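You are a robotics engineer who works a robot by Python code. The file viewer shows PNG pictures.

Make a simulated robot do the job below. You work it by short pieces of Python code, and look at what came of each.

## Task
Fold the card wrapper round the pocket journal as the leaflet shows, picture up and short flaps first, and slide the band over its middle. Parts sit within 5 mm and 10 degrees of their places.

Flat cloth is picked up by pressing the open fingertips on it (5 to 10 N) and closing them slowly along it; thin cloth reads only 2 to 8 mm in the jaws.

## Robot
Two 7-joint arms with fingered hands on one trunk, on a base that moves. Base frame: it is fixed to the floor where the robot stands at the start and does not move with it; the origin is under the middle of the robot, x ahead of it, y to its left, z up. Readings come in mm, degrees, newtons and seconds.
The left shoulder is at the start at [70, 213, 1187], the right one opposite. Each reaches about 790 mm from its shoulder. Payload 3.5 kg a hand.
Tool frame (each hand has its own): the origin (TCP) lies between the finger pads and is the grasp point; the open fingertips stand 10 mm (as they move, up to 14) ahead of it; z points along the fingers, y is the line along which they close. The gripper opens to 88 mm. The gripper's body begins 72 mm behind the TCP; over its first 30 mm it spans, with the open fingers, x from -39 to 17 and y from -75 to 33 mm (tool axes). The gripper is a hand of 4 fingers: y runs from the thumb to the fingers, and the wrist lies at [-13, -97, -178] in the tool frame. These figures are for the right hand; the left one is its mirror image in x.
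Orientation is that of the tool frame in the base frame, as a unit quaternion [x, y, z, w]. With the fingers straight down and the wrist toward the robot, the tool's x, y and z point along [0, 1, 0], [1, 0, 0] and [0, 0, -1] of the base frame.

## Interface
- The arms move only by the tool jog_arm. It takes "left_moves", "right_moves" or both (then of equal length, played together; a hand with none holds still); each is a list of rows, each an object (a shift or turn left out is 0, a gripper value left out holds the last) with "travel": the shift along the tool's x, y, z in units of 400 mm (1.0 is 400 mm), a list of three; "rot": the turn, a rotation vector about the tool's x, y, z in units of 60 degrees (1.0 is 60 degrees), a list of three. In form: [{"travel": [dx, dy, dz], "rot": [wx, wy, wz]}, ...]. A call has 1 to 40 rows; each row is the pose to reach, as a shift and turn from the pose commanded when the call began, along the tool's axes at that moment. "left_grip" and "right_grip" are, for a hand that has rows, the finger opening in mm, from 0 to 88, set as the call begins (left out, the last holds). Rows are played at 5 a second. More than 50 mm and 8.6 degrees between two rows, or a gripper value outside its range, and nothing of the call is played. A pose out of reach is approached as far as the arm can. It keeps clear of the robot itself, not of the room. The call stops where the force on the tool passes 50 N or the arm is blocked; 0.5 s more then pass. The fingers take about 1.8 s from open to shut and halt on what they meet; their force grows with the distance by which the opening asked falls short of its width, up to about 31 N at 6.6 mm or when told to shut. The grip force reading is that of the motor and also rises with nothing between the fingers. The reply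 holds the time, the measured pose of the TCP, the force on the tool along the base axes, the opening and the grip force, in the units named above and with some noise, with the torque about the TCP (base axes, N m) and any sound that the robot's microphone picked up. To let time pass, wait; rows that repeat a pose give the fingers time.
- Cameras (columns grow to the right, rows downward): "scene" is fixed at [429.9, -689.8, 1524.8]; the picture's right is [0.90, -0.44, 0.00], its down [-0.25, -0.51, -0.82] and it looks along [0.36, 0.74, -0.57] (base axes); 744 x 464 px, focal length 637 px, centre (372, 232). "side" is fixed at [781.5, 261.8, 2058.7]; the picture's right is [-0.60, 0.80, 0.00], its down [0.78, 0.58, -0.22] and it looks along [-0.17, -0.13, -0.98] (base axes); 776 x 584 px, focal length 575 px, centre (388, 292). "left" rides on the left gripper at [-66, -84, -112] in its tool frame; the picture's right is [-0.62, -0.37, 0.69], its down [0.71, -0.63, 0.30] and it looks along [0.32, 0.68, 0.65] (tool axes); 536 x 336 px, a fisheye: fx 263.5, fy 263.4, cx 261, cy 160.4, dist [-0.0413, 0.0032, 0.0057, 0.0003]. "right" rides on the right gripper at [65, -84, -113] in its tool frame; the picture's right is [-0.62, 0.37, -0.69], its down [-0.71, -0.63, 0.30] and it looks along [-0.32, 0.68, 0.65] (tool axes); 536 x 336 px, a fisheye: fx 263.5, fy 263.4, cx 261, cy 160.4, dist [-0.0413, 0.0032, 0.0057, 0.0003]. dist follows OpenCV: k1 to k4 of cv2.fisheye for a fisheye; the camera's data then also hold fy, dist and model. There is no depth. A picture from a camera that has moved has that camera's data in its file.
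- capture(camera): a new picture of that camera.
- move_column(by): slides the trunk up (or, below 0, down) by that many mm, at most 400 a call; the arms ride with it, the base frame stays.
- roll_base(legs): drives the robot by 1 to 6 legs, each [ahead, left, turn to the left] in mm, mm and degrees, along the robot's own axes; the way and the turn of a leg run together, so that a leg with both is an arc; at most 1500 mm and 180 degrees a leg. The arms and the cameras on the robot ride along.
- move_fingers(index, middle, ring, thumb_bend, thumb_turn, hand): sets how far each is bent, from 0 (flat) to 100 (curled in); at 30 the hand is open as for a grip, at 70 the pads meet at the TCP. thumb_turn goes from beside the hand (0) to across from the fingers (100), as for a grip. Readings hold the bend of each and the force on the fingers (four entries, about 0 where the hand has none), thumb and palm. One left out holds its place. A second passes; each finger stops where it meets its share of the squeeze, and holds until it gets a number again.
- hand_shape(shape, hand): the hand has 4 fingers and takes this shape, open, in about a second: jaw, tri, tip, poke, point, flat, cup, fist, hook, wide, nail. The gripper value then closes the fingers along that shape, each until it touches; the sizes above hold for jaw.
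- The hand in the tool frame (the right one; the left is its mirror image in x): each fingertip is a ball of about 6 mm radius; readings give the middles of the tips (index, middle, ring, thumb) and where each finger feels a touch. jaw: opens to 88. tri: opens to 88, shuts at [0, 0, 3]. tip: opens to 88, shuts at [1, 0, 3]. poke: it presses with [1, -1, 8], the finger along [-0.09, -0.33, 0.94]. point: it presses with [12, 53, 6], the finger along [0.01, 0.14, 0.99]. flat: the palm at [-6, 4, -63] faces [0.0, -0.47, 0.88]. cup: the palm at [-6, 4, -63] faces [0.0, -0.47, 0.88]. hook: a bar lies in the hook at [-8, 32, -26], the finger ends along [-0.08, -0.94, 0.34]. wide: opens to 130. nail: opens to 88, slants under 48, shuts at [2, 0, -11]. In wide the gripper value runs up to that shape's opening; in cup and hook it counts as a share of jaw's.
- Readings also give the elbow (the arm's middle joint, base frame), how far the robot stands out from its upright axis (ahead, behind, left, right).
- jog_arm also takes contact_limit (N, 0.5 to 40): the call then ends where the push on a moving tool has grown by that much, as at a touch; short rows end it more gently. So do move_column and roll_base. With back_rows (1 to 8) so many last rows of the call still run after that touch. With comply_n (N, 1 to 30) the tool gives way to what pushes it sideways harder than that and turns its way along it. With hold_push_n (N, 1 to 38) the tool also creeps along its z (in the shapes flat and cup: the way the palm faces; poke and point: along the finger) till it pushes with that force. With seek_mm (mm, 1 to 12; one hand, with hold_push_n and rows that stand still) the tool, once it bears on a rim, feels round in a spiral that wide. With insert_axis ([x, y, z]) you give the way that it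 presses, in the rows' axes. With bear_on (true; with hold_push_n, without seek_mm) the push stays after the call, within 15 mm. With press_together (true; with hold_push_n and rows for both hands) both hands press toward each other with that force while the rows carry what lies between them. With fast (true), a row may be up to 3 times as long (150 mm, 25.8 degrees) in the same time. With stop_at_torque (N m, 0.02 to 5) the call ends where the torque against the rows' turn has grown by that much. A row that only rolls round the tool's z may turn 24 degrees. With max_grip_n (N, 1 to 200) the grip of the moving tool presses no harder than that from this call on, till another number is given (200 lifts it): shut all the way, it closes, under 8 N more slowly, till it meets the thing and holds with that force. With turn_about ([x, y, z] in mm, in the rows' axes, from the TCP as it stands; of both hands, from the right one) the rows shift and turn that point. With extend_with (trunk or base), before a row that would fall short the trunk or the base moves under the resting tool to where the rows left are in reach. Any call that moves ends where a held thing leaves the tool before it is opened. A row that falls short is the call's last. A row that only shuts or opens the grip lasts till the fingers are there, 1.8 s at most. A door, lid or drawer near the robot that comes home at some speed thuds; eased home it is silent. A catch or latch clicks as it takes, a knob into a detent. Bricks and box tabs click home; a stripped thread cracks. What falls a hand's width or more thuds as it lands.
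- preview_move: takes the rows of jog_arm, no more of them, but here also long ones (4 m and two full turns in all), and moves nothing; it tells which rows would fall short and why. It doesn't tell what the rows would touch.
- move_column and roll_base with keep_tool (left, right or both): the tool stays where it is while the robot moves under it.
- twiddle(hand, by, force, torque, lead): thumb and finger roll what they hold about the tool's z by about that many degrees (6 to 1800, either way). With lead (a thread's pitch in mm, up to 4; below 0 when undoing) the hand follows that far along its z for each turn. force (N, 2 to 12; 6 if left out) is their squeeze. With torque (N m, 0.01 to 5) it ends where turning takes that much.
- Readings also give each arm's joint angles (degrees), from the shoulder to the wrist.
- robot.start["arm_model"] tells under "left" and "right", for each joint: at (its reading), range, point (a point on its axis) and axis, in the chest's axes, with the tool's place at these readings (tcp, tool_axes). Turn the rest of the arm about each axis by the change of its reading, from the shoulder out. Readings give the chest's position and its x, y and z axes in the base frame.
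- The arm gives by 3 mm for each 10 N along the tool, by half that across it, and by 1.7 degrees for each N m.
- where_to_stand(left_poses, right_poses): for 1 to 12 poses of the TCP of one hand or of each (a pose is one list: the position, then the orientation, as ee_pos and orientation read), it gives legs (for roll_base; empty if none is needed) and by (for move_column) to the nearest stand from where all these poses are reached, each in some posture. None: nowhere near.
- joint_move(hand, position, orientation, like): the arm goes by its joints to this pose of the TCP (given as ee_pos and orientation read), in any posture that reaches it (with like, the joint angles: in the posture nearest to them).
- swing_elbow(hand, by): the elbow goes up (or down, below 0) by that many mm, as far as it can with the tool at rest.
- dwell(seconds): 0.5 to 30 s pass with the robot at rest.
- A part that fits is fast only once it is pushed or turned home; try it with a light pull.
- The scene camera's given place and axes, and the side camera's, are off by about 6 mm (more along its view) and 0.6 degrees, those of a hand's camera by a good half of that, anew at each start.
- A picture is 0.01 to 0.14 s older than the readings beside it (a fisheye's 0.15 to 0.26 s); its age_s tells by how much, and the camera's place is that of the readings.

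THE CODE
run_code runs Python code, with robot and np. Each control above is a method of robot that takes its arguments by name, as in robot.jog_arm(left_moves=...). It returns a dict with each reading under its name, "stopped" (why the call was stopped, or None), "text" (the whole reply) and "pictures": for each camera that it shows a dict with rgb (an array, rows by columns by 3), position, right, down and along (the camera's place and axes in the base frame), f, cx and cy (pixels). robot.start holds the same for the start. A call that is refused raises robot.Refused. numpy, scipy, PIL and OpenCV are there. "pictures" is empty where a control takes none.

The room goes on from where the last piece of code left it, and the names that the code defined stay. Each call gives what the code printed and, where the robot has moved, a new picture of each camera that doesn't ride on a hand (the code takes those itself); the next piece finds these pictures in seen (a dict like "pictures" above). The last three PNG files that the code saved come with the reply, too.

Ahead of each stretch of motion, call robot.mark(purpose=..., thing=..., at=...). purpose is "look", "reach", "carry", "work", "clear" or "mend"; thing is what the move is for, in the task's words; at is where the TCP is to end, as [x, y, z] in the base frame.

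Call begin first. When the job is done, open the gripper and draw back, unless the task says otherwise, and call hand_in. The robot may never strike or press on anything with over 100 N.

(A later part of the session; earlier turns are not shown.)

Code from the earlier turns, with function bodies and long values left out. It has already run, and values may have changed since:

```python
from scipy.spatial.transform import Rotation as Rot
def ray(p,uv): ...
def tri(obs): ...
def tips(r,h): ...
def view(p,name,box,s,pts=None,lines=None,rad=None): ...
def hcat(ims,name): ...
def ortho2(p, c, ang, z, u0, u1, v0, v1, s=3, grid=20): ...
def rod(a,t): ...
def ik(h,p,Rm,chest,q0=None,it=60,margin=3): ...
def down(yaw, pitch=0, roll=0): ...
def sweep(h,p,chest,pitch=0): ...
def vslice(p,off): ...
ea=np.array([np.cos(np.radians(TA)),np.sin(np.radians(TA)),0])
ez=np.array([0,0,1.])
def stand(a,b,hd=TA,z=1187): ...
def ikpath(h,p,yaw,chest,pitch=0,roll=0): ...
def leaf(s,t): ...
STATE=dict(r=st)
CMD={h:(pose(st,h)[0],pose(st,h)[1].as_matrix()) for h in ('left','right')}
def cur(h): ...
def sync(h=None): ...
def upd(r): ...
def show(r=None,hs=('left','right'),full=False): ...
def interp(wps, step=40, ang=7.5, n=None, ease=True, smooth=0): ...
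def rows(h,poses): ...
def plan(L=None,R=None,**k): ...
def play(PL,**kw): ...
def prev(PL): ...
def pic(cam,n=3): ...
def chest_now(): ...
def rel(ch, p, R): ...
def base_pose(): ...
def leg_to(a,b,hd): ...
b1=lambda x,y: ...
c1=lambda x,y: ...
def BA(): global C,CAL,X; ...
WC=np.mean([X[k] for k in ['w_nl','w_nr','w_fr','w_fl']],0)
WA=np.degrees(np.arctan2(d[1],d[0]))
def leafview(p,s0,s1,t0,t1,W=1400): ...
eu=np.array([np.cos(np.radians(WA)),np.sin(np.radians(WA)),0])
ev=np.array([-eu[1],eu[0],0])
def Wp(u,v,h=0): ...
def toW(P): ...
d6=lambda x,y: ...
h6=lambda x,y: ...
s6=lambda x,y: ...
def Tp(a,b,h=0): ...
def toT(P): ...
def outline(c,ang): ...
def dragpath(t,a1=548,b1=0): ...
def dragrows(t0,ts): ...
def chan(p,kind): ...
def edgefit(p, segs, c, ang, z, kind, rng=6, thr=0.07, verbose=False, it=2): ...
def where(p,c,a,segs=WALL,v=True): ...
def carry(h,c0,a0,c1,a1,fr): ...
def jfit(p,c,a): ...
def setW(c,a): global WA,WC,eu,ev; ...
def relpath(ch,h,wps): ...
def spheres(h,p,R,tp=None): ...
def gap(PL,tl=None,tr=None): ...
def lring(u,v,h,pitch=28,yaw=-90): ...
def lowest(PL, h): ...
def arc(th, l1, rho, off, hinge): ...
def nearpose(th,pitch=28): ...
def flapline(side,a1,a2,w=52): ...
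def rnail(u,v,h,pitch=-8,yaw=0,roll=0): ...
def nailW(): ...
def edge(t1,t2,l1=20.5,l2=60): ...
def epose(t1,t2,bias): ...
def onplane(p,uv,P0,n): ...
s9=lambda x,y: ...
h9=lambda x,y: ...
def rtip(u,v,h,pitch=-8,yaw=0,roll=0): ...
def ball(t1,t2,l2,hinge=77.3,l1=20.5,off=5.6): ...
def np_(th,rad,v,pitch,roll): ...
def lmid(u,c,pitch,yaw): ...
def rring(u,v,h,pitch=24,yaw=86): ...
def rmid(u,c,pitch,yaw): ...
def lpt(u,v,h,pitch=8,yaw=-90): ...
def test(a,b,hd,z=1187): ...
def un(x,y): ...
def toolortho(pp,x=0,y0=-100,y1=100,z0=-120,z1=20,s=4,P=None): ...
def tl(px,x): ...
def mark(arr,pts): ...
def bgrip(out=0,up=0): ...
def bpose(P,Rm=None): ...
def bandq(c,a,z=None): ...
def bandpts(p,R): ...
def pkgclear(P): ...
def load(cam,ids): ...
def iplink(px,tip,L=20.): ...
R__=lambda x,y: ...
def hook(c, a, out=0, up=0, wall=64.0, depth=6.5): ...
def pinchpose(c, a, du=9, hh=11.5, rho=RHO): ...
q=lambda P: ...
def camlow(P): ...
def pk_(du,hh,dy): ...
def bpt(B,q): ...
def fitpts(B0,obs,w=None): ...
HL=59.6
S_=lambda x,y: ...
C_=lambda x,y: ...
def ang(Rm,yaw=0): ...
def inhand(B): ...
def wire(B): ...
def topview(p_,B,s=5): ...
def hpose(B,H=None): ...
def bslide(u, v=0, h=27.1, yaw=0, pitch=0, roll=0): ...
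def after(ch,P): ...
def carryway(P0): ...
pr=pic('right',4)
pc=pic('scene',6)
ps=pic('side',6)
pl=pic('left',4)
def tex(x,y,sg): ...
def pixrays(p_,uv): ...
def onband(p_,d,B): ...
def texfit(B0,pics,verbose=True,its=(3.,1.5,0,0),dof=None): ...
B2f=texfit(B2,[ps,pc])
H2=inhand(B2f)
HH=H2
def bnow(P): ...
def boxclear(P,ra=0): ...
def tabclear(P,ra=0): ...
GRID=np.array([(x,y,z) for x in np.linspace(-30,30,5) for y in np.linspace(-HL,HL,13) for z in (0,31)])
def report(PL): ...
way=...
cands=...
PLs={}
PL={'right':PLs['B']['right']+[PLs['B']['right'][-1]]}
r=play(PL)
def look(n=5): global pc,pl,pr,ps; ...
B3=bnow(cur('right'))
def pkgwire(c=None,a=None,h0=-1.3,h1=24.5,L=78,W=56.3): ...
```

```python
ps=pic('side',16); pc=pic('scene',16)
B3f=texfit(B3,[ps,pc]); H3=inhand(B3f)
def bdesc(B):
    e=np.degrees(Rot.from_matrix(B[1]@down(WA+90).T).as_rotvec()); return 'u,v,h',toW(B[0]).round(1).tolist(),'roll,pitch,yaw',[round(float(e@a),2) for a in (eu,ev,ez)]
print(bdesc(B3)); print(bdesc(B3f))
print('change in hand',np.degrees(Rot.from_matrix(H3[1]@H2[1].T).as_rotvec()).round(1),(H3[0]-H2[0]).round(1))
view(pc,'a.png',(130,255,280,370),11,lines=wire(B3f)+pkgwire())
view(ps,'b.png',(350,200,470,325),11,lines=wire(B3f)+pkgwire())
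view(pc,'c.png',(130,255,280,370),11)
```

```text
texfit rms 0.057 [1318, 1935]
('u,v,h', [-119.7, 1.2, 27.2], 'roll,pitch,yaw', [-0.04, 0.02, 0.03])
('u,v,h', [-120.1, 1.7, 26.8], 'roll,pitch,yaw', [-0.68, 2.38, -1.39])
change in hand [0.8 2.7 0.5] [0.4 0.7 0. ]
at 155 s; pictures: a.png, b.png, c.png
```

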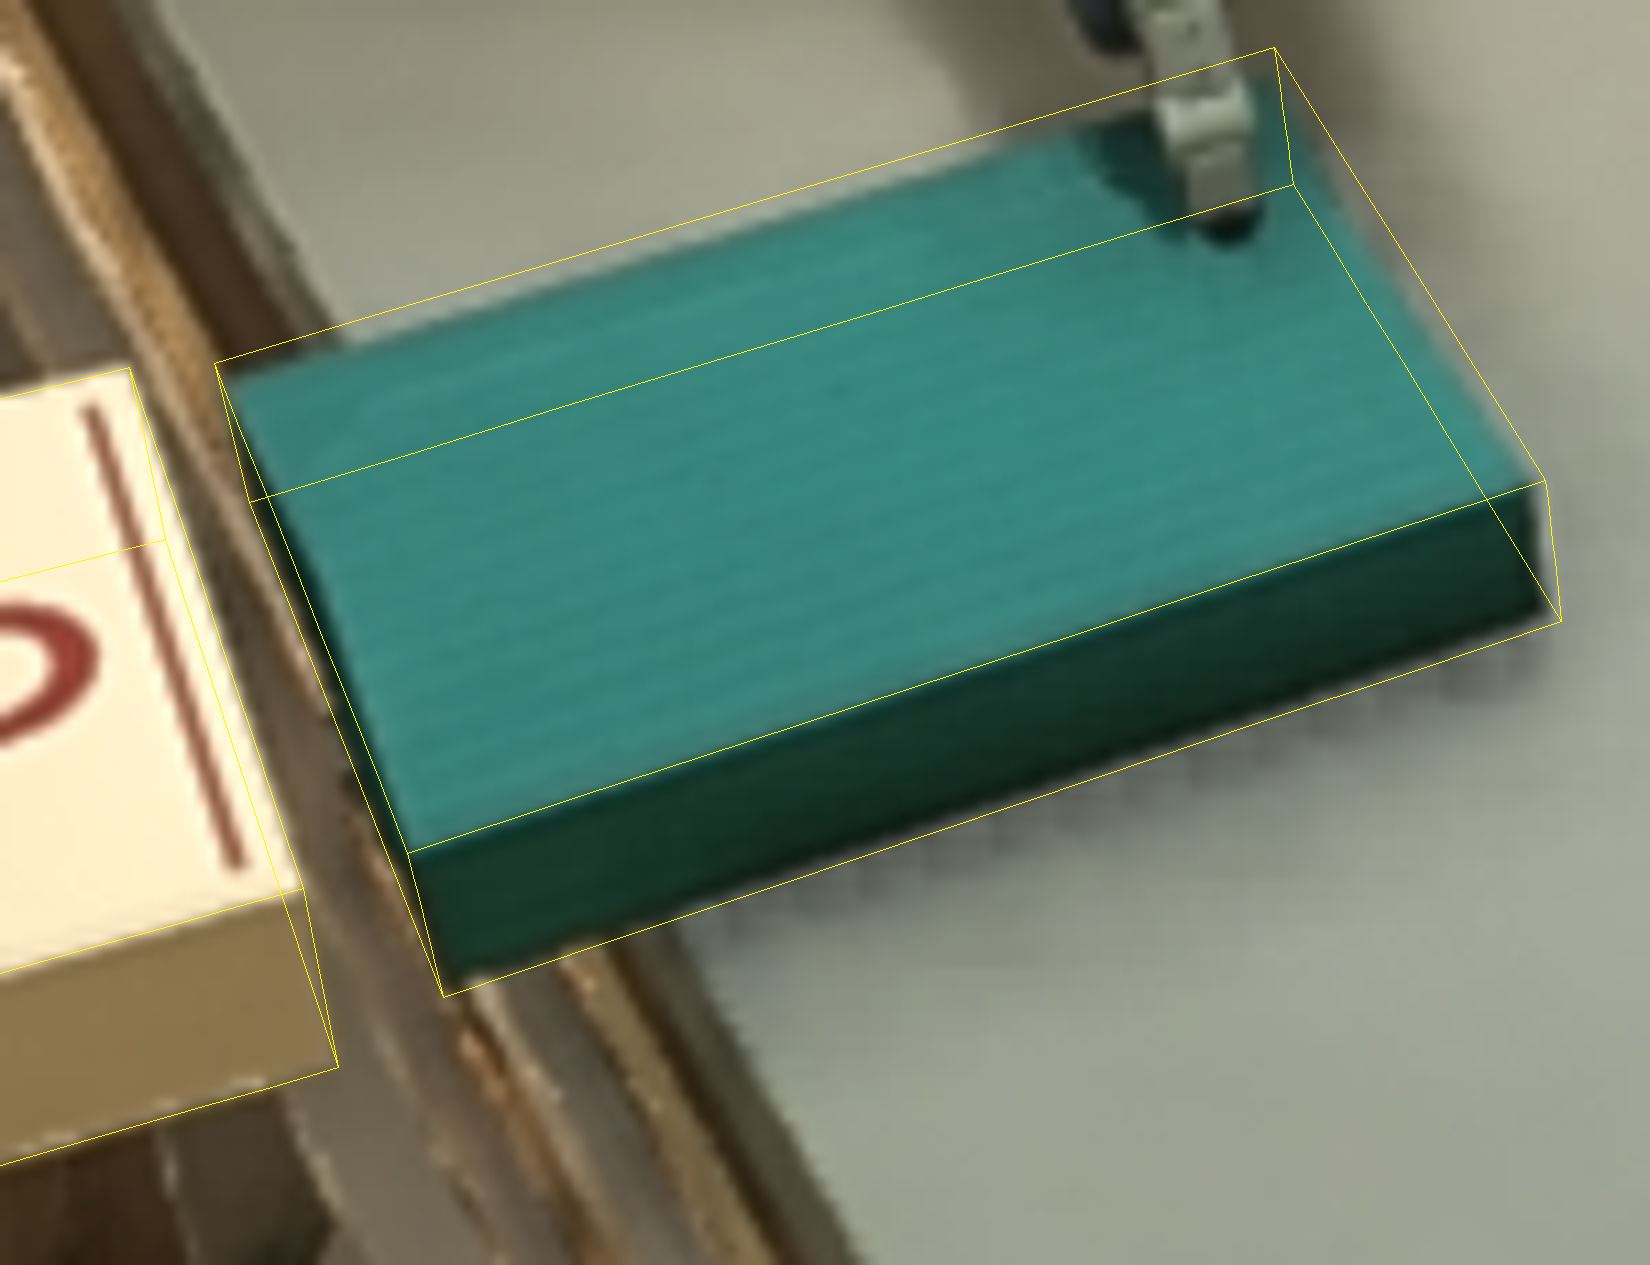

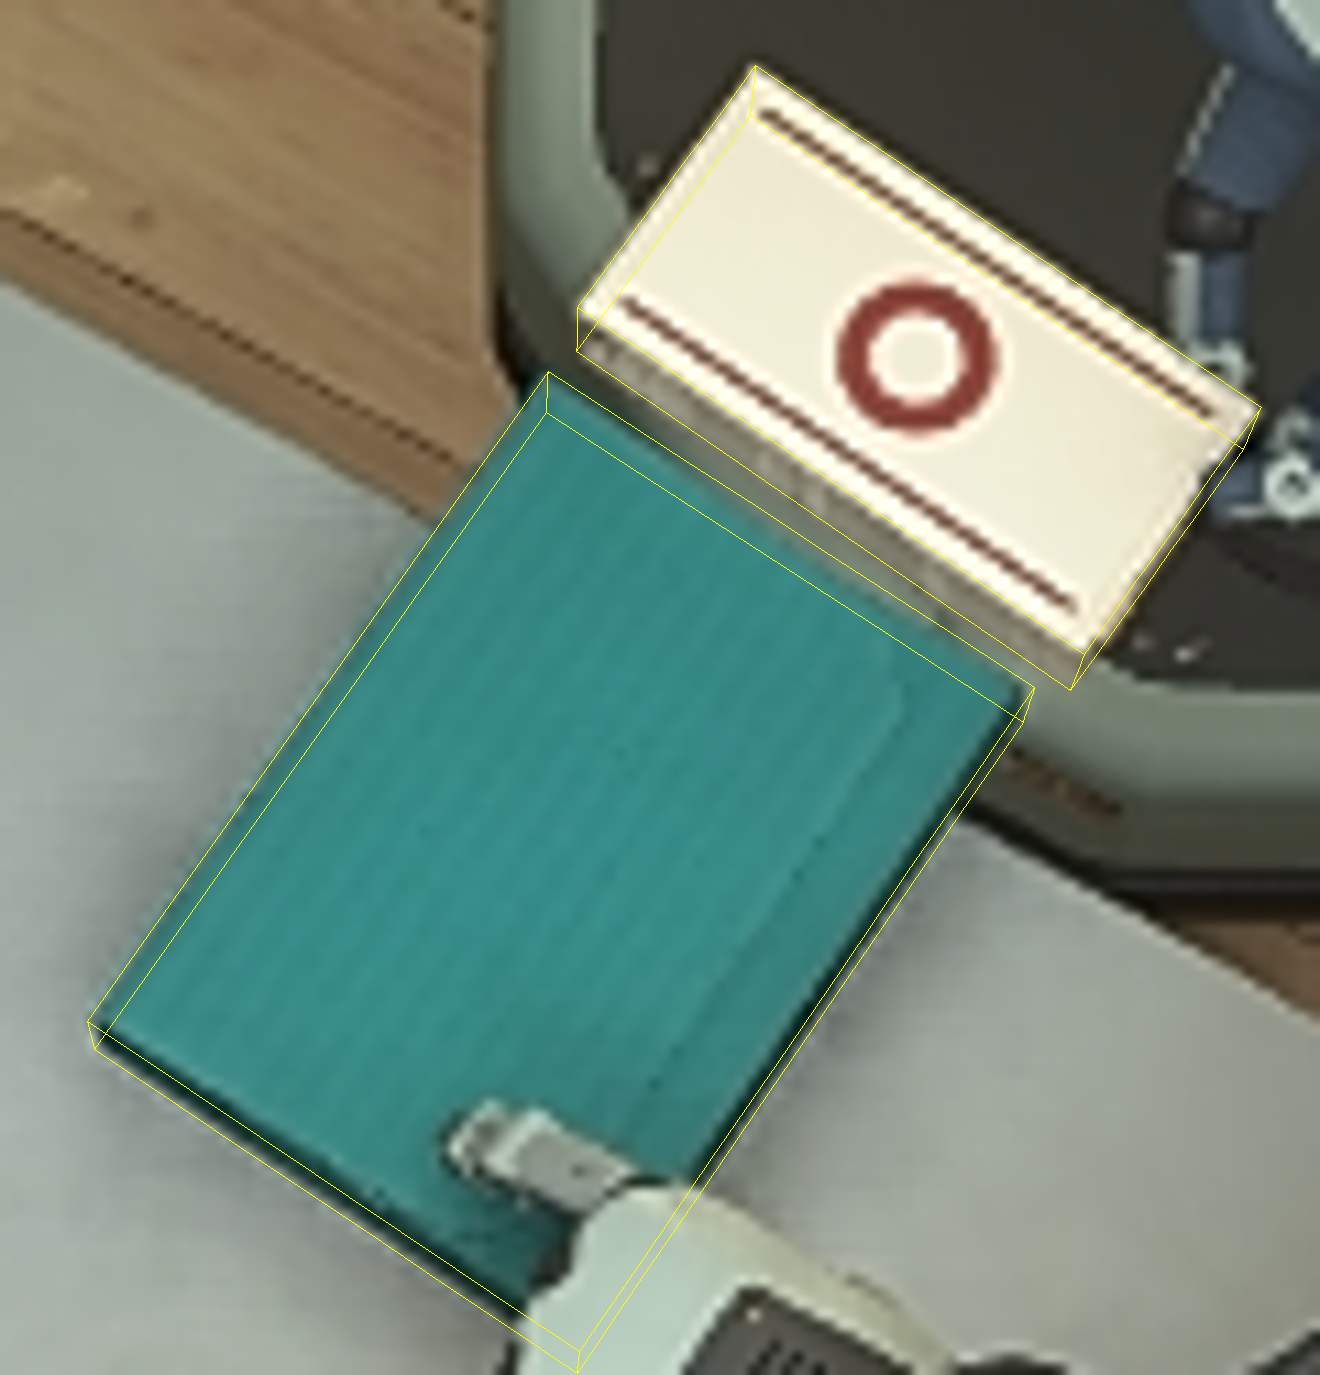

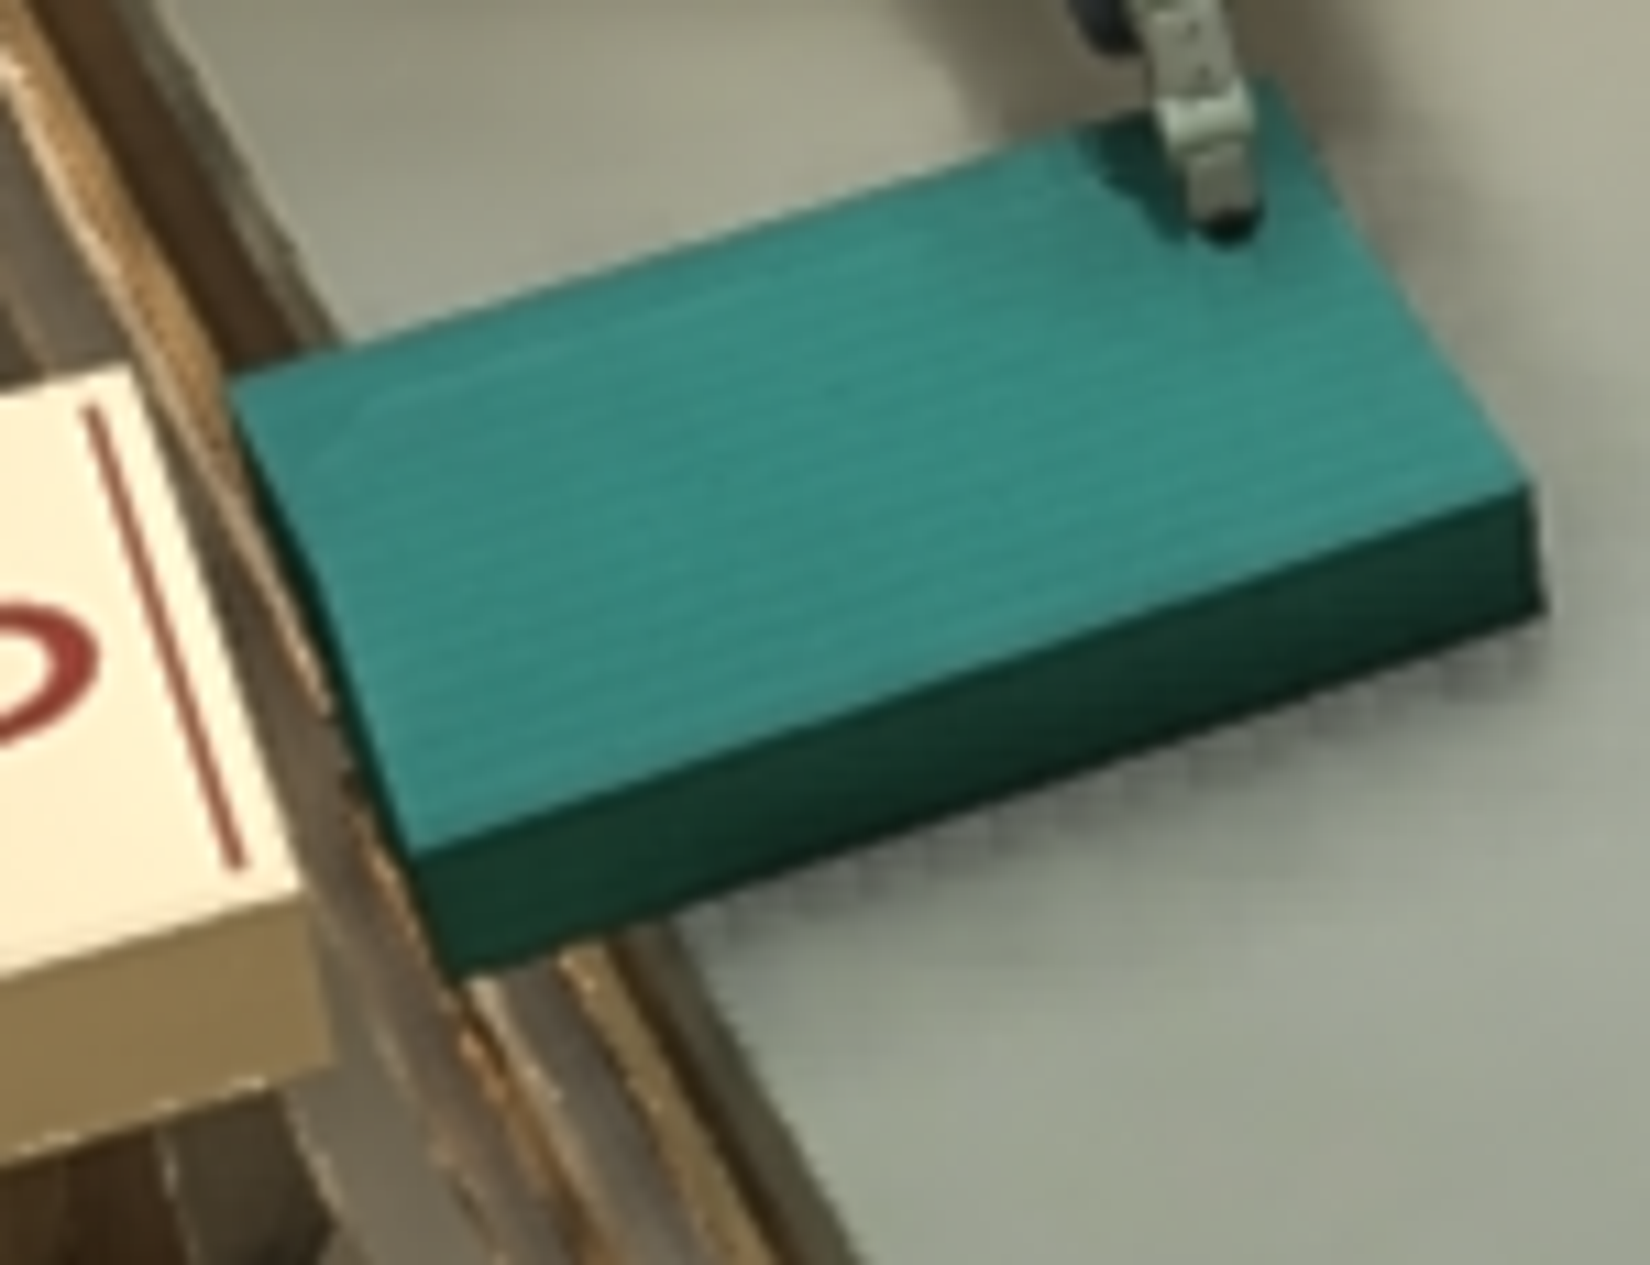

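```python
C_=lambda x,y:(130+x/11,255+y/11); S_=lambda x,y:(350+x/11,200+y/11); L_=lambda x,y:(236+x/4,y/4)
O={'pkg top nl':[(pc,C_(232,385)),(ps,S_(1018,690))],'pkg top nr':[(pc,C_(412,855)),(ps,S_(548,372))],'pkg top fr':[(pc,C_(1530,483)),(ps,S_(97,1018))],
   'band top l':[(pc,C_(130,366)),(ps,S_(1086,652))],'band top r':[(pc,C_(303,888)),(ps,S_(577,308))]}
for k,o in O.items():
    Xk,e=tri(o); print(k,toW(Xk).round(1),e)
def onv(p_,px,v):
    d=ray(p_,px); t=((WC+v*ev-p_['position'])@ev)/(d@ev); return toW(p_['position']+t*d).round(1)
print('pkg bottom nr',onv(pc,C_(446,985),-55.5),'fr',onv(pc,C_(1545,612),-55.5),'band bottom r',onv(pc,C_(336,1065),-58.5))
pl=pic('left',8); pr=pic('right',8)
view(pl,'l.png',(380,0,480,70),14); 
pr2=dict(pr); pr2['rgb']=(255*(pr['rgb']/255.)**.55).astype(np.uint8)
view(pr2,'r.png',(100,200,290,336),8)
view(pr2,'a.png',(100,200,290,336),8,lines=wire(B3f)+pkgwire())
```

```text
pkg top nl [-76.5  53.7  21.8] [[0.1, 0.0], [0.0, -0.0]]
pkg top nr [-77.8 -56.4  24.2] [[-0.2, -0.0], [-0.1, 0.1]]
pkg top fr [ 76.2 -55.2  23.9] [[0.1, -0.0], [0.1, -0.0]]
band top l [-88.9  60.6  25.1] [[-0.2, -0.0], [-0.1, 0.1]]
band top r [-91.4 -58.6  26.3] [[0.1, 0.0], [0.0, -0.0]]
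pkg bottom nr [-77.2 -55.5  -0.1] fr [ 76.  -55.5   0.7] band bottom r [-93.  -58.5  -4.5]
at 155 s; pictures: l.png, r.png, a.png
```

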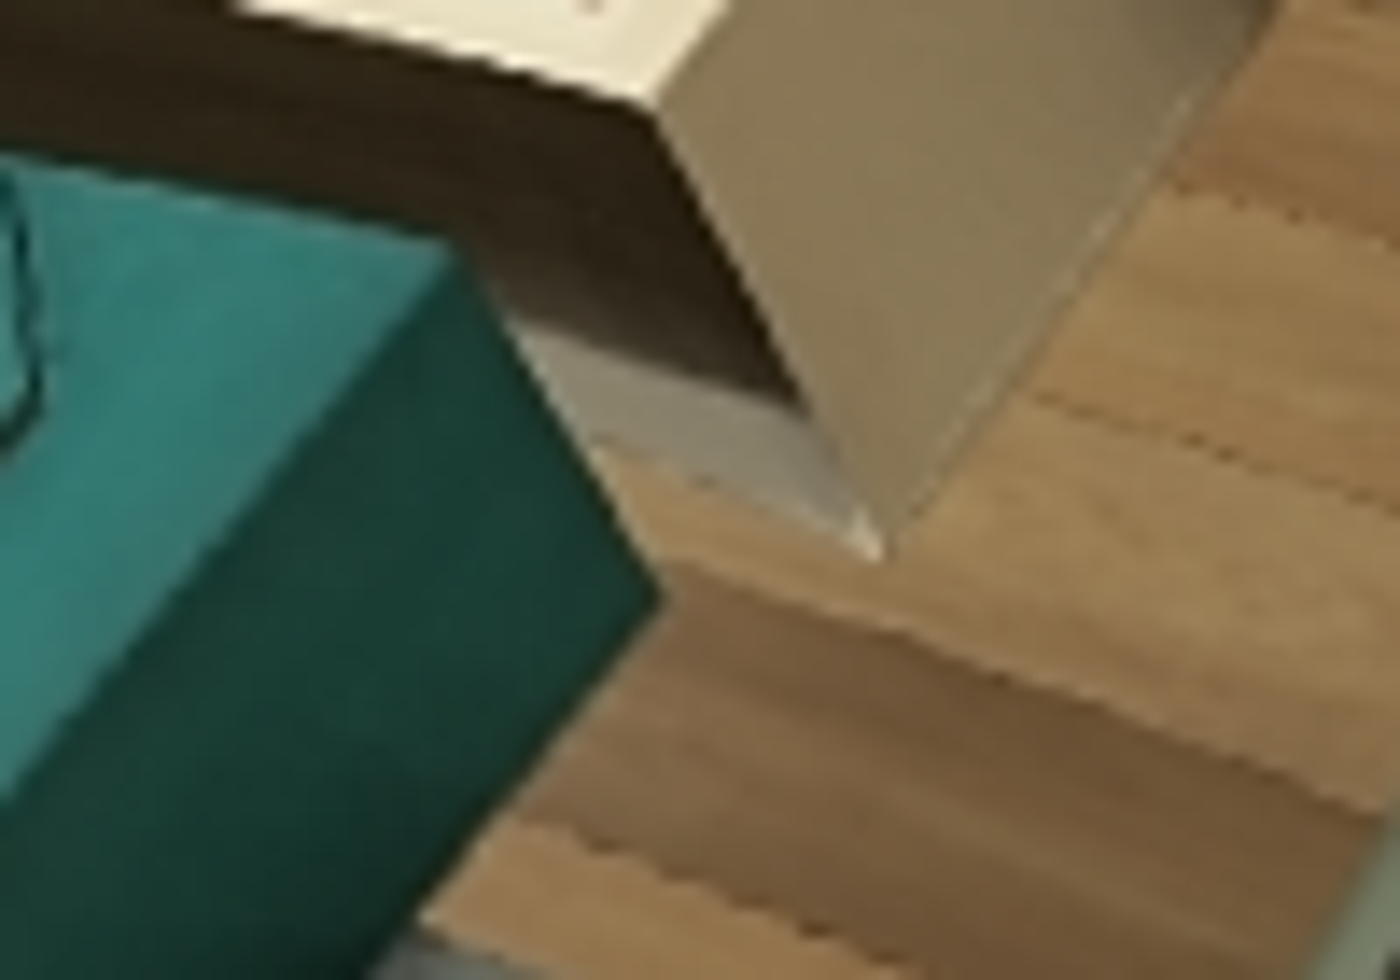

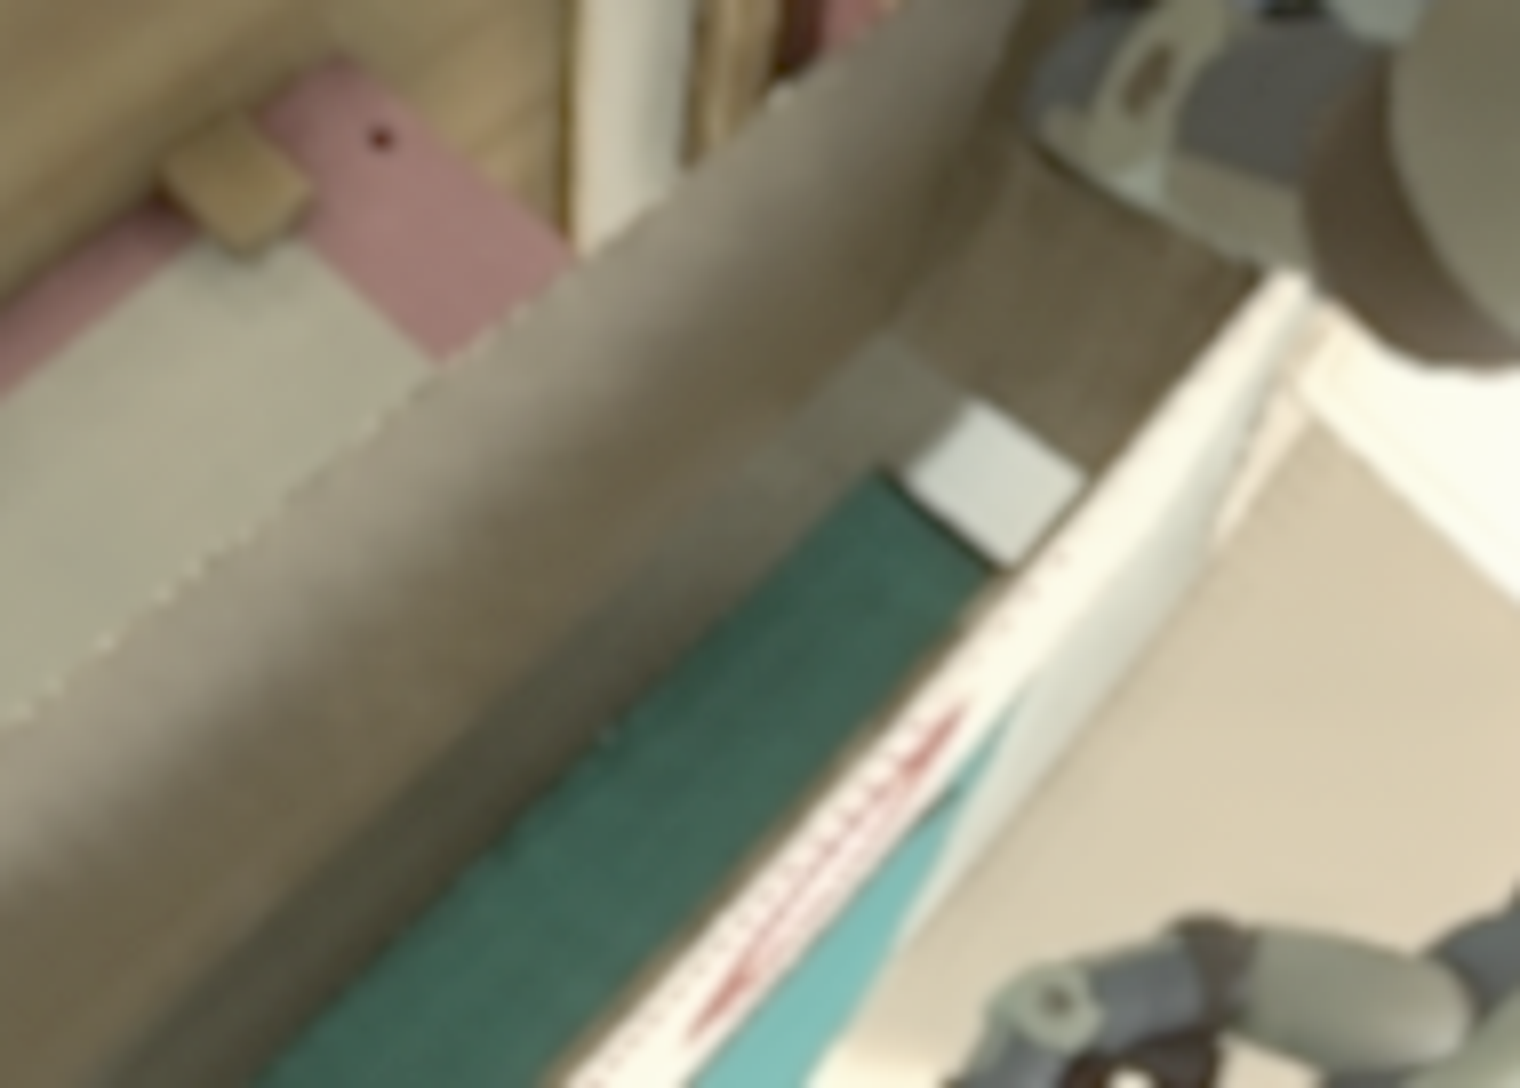

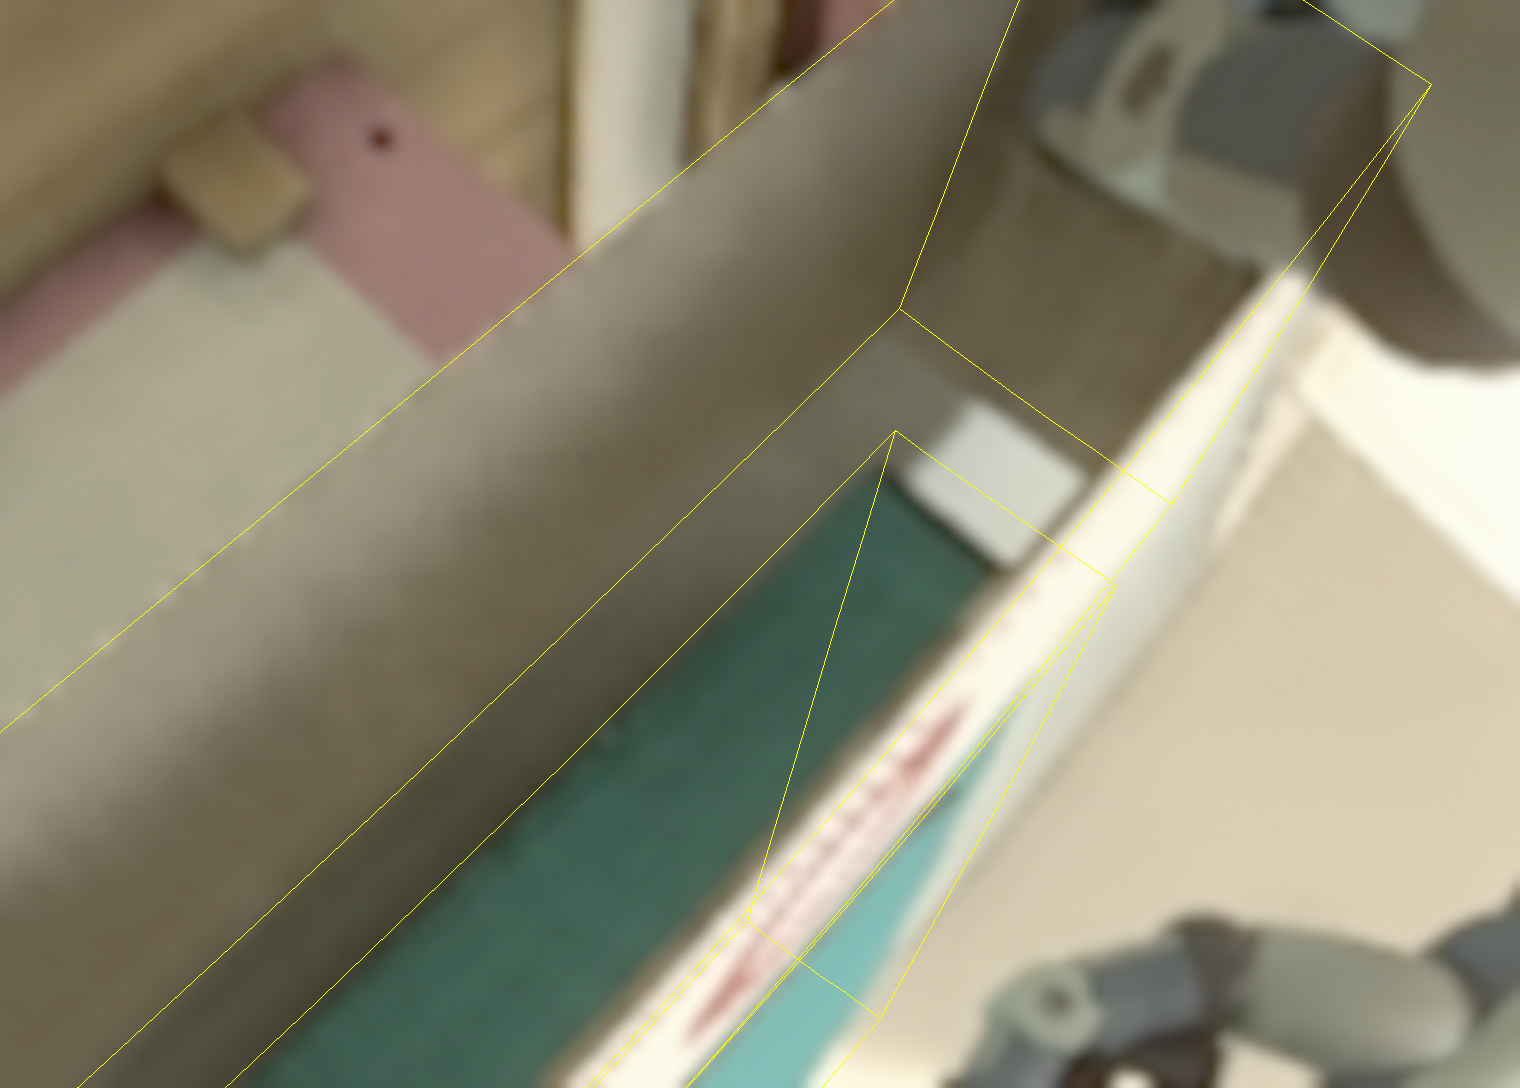

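```python
L_=lambda x,y:(380+x/14,y/14)
for k,px,v in (('pkg top nl',(455,248),53.7),('pkg bot nl',(665,598),54),('band top l',(652,105),60.6),('band bot l',(880,565),60.9)):
    print(k,onv(pl,L_(*px),v))
print('texfit mouth',toW(bpt(B3f,[(-30,HL,0),(-30,HL,31),(-30,-HL,0),(-30,-HL,31)])).round(1))
print('meas',cur('right')[0],'cmd',CMD['right'][0].round(1),np.degrees(Rot.from_matrix(cur('right')[1]@CMD['right'][1].T).as_rotvec()).round(2))
# table edge near the package
for v in (61,0,-61):
    u=(496.4-toT(Wp(0,v))[0])/(eu@ea); print('table edge at v',v,'u',round(u,1))
ortho2(ps,WC,WA,WC[2]-1.3,-110,0,-110,110,s=5,grid=10)[0].save('b.png')
```

```text
pkg top nl [-74.9  53.7  21.4]
pkg bot nl [-75.7  54.   -2.1]
band top l [-84.7  60.6  23.8]
band bot l [-84.8  60.9  -5.1]
texfit mouth [[-88.7  60.6  24.8]
 [-90.   60.2  -6.2]
 [-91.5 -58.6  26.2]
 [-92.8 -58.9  -4.7]]
meas [393.6 159.1 870.2] cmd [393.4 157.9 870.1] [-0.  0.  0.]
table edge at v 61 u -53.1
table edge at v 0 u -48.9
table edge at v -61 u -44.7
at 155 s; pictures: b.png
```

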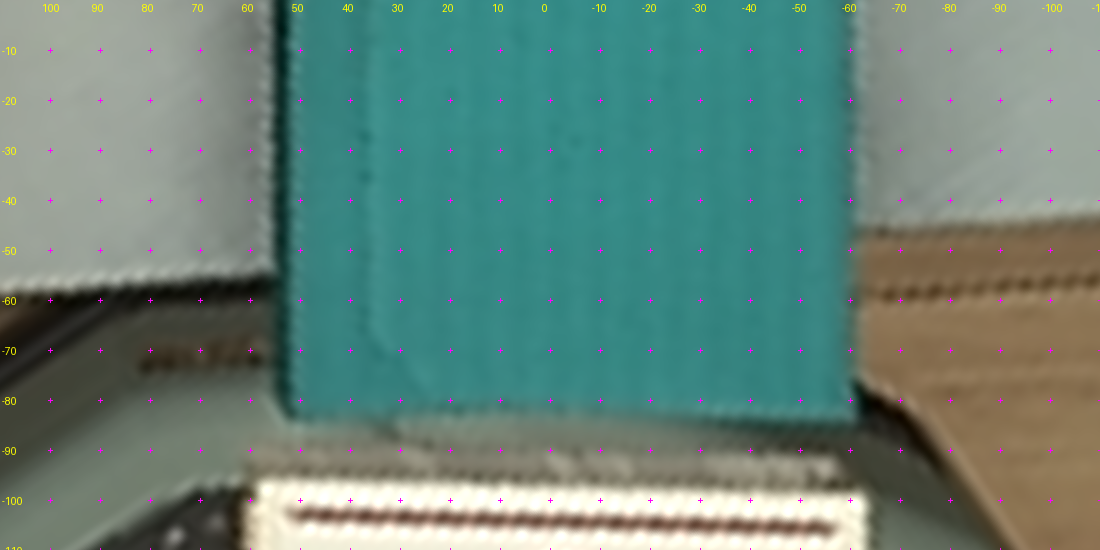

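```python
def incmd(B): p_,R_=CMD['right']; return (R_.T@(B[0]-p_),R_.T@B[1])
HH=incmd(B3f)
def mouth(u,v,h,yaw=0,pitch=0,roll=0):
    Rm=bslide(0,0,0,yaw,pitch,roll)[1]; return (Wp(u,v,h)+30*Rm[:,0],Rm)
def mdesc(B):
    return 'mouth top l,r',toW(bpt(B,[(-30,HL,0),(-30,-HL,0)])).round(1).tolist(),bdesc(B)
ms=[mouth(-87,0,26.2,-.8,2.2,-.6),mouth(-84,-1,26.9,-.2,2,-.45),mouth(-81,-1.2,27.1,0,2,-.4)]+[mouth(u,-1.2,27.2,0,2,-.4) for u in (-78,-75,-72,-69,-66)]
PL={'right':[hpose(m) for m in ms]}; rr=prev(PL)
robot.mark(purpose='work',thing='band',at=hpose(mouth(-34,-1,31))[0].round().tolist())
r=play(PL,contact_limit=2.5); show(r)
look(6); B4=texfit(bnow(CMD['right']),[ps,pc]); print(mdesc(B4)); print('expected',mdesc(bnow(CMD['right'])))
hcat([view(ps,None,(350,190,480,325),6.5),view(pc,None,(90,255,280,380),5)],'a.png')
view(pl,'l.png',(330,0,500,110),7)
pr2=dict(pr); pr2['rgb']=(255*(pr['rgb']/255.)**.55).astype(np.uint8); view(pr2,'r.png',(60,160,300,336),5)
```

```text
every row is in reach
right fingertips at the last pose, as now bent (base frame): [[416.0, 161.0, 866.0], [423.0, 161.0, 876.0], [428.0, 162.0, 891.0], [420.0, 152.0, 871.0]]
t 156.8 stopped stopped in row 7 (right hand): the force on the tool changed by as much as was asked; the commanded pose now lies on the row's line, as far along as the tool got base [41.4, 42.3, 6.5] chest [42.8, 44.6, 1187.4]
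  left [605.3 178.4 880.1] y [0.04, -0.987, 0.153] z [0.003, -0.153, -0.988] F [0.3, 1.1, 4.1] M [-0.21, 0.03, 0.06] w 0.2 g 0.1 point
     q [96.7, 16.2, 34.4, 57.1, -13.6, -51.2, -92.0] ff [4.0, 0.0, 0.1, 0.0, 0.0, 0.0] tips [[-10.9, 52.8, 0.4], [7.1, -6.3, -47.8], [21.2, -8.4, -52.6], [-15.2, 25.9, -22.2]]
  right [407.5 155.7 870.1] y [-0.271, 0.946, -0.18] z [0.811, 0.124, -0.572] F [0.7, -0.3, -0.3] M [0.02, -0.01, 0.0] w 0.0 g 19.8 wide
     q [108.6, -11.3, 31.9, 125.6, -9.6, 62.8, -121.1] ff [11.4, 4.7, 3.1, 0.0, 17.5, 0.1] tips [[2.1, 4.9, 2.7], [-9.8, 1.7, 2.3], [-21.4, -1.8, -3.0], [-0.1, -4.3, 1.8]]
   left_still pressing with 4
   left_touch [[-10.9, 51.8, 4.2], None, None, None]
   right_touch [[3.0, 1.9, 2.7], [-9.0, -2.2, 3.1], [-18.5, -4.1, -2.8], [-1.1, -0.9, 1.9]]
   right joints allow a turn about the tool's z of [0.0, -40.0]
   stopped in row 7 (right hand) the force on the tool changed by as much as was asked; the commanded pose now lies on the row's line, as far along as the tool got
  texfit rms 0.052 [1325, 1909]
('mouth top l,r', [[-74.3, 55.9, 24.9], [-79.6, -63.1, 27.0]], ('u,v,h', [-106.9, -2.3, 27.3], 'roll,pitch,yaw', [-0.96, 2.49, -2.59]))
expected ('mouth top l,r', [[-75.0, 58.8, 25.4], [-75.3, -60.4, 26.1]], ('u,v,h', [-105.1, -0.8, 26.6], 'roll,pitch,yaw', [-0.33, 1.66, -0.17]))
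at 157 s; pictures: scene, side, a.png, l.png, r.png
```

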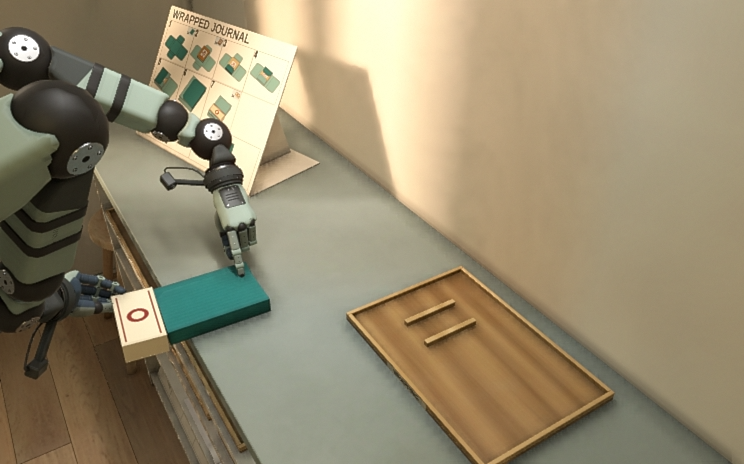

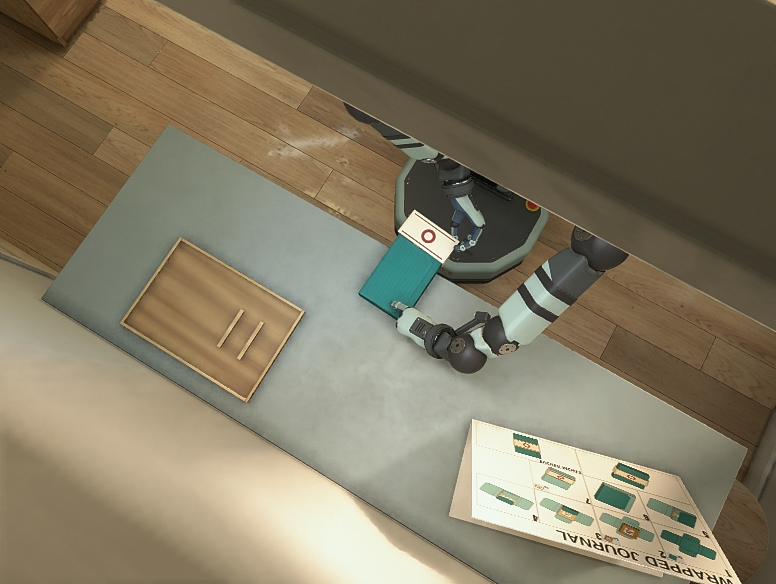

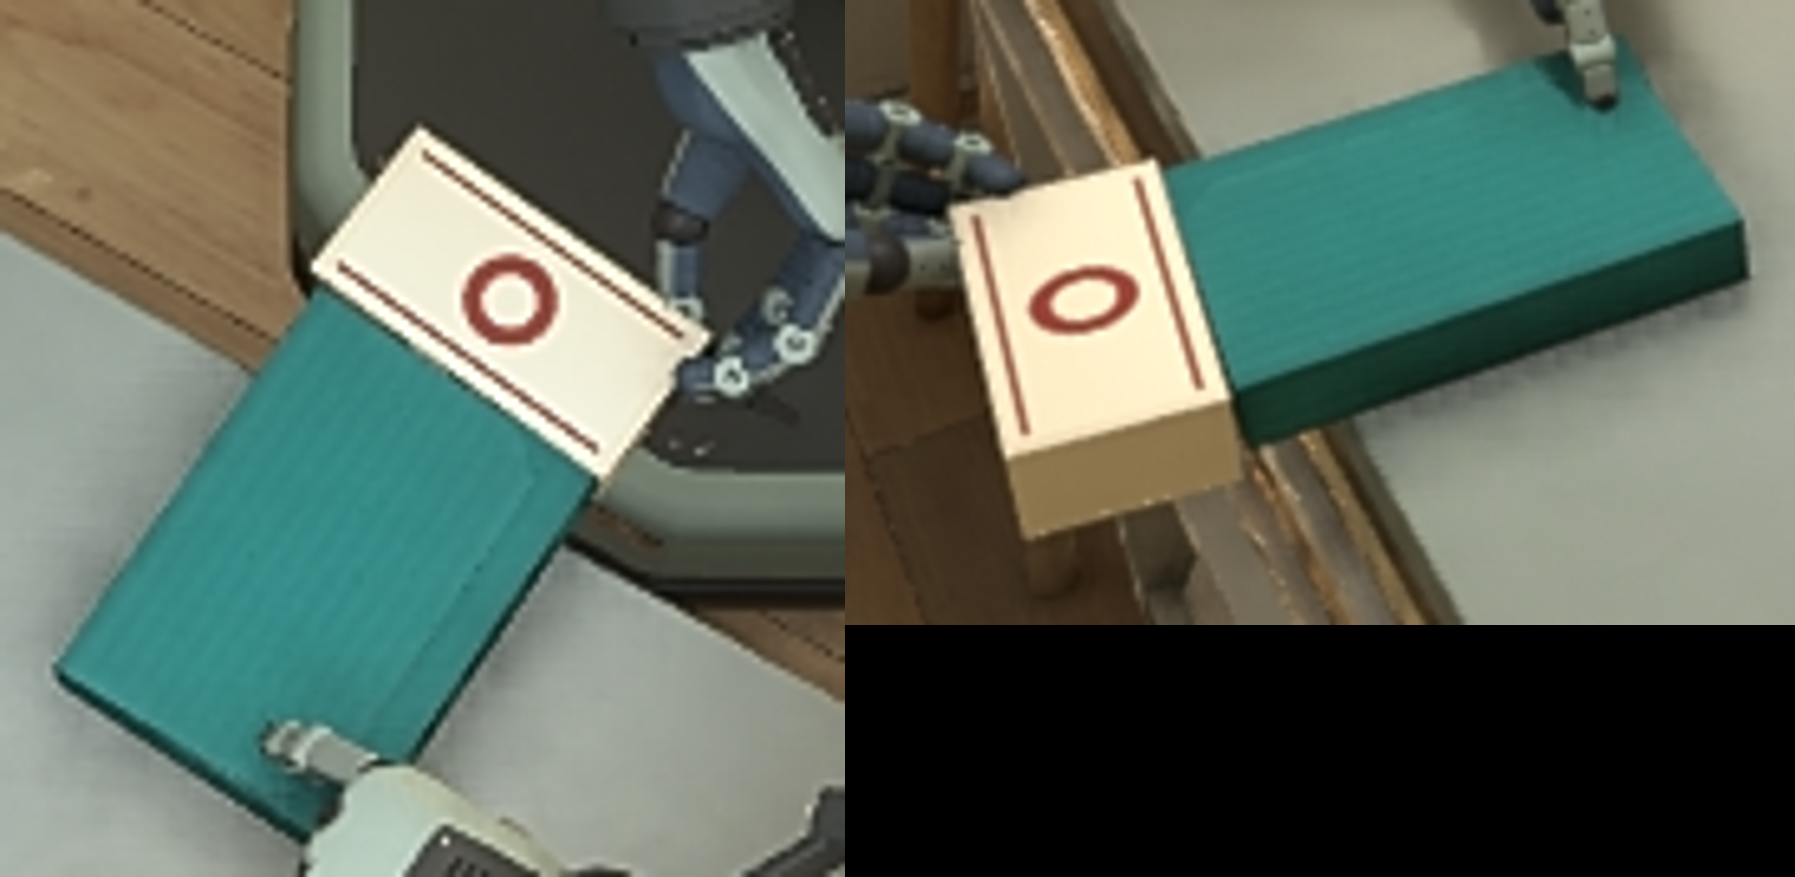

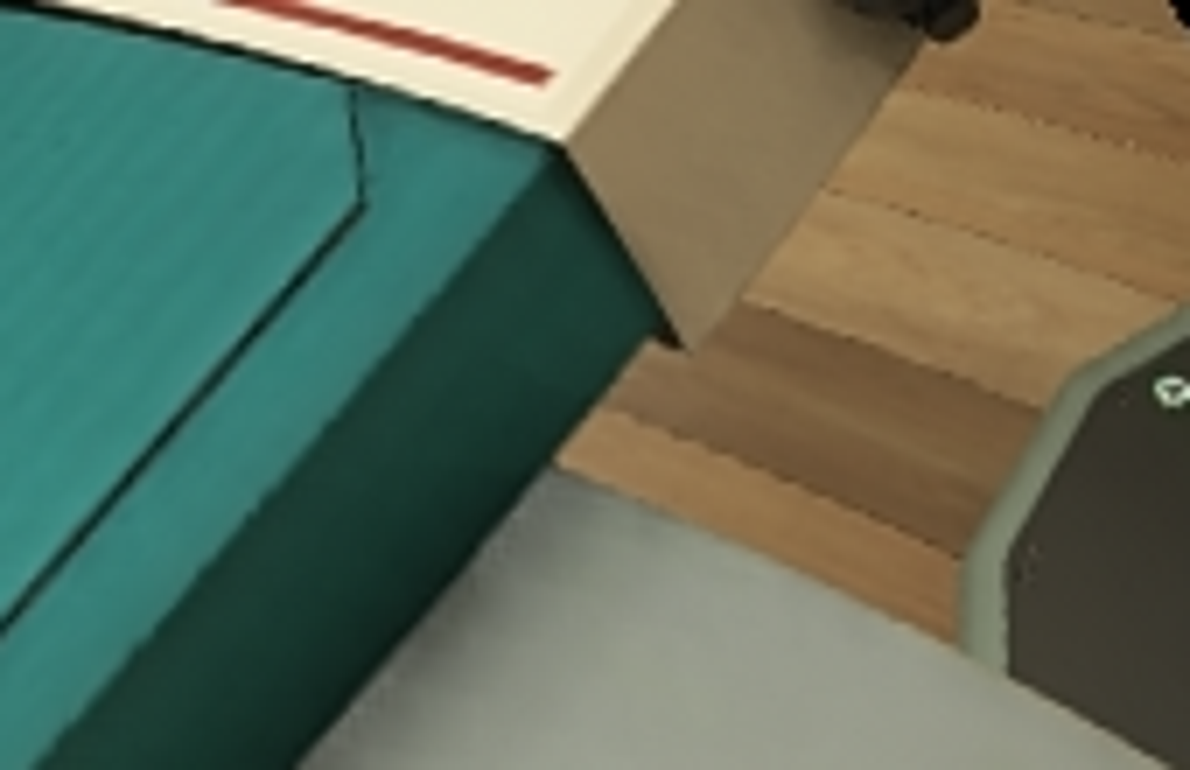

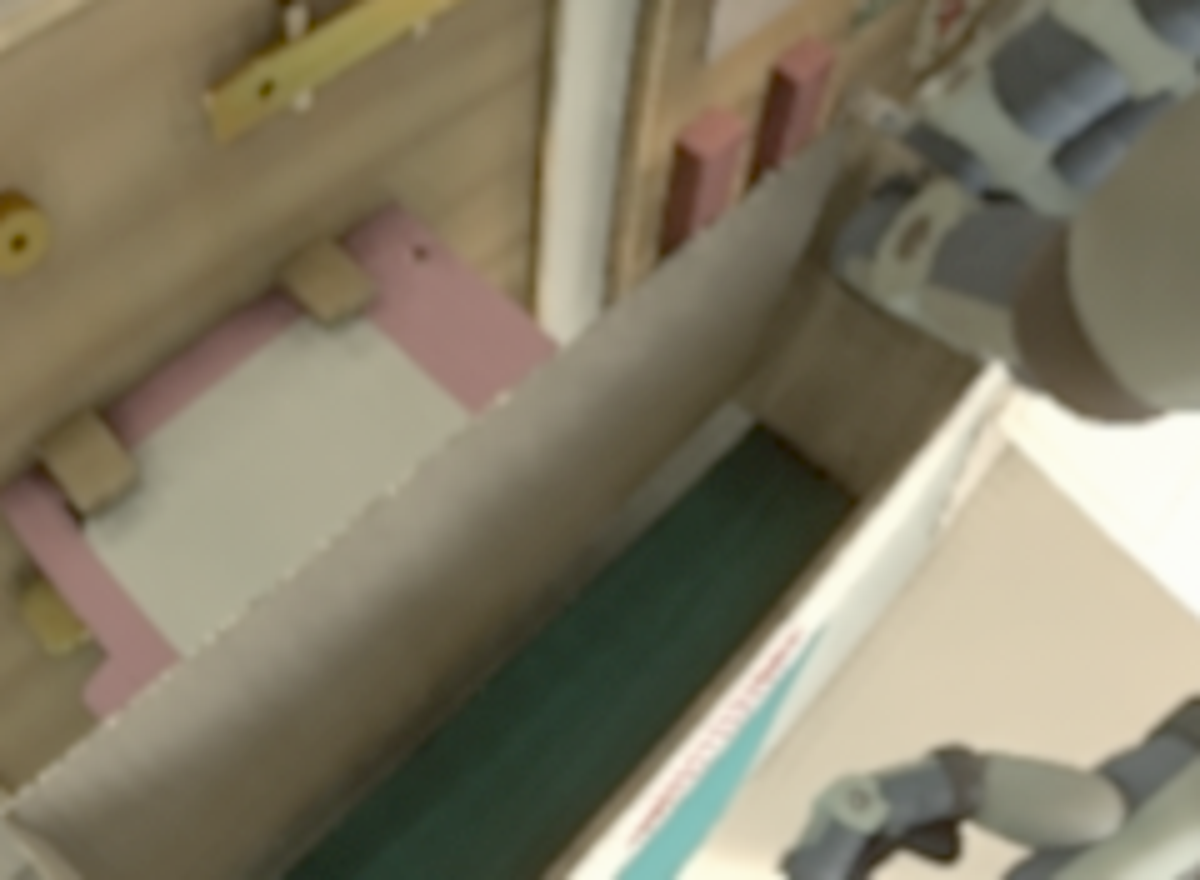

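```python
ps=pic('side',14); pc=pic('scene',14); pl=pic('left',8); pr=pic('right',12)
view(pc,'a.png',(130,255,280,370),11)
view(ps,'b.png',(350,200,470,325),11)
pr2=dict(pr); pr2['rgb']=(255*np.clip(pr['rgb']/110.,0,1)**.7).astype(np.uint8); view(pr2,'r.png',(90,210,270,336),8)
for k,px,v in (('pkg top nl',(548,148),53.7),('band top l',(566,146),56),('band bot l',(690,352),56)):
    print(k,onv(pl,(330+px[0]/7,px[1]/7),v))
print('tips in band frame',((tips(STATE['r'],'right')-B4[0])@B4[1]).round(1))
```

```text
pkg top nl [-70.5  53.7  22.1]
band top l [-70.9  56.   22.6]
band bot l [-72.2  56.   -5.5]
tips in band frame [[22.2 62.1 22.4]
 [15.9 62.5 11.8]
 [13.8 61.8 -1.3]
 [19.4 53.9 18.5]]
at 157 s; pictures: a.png, b.png, r.png
```

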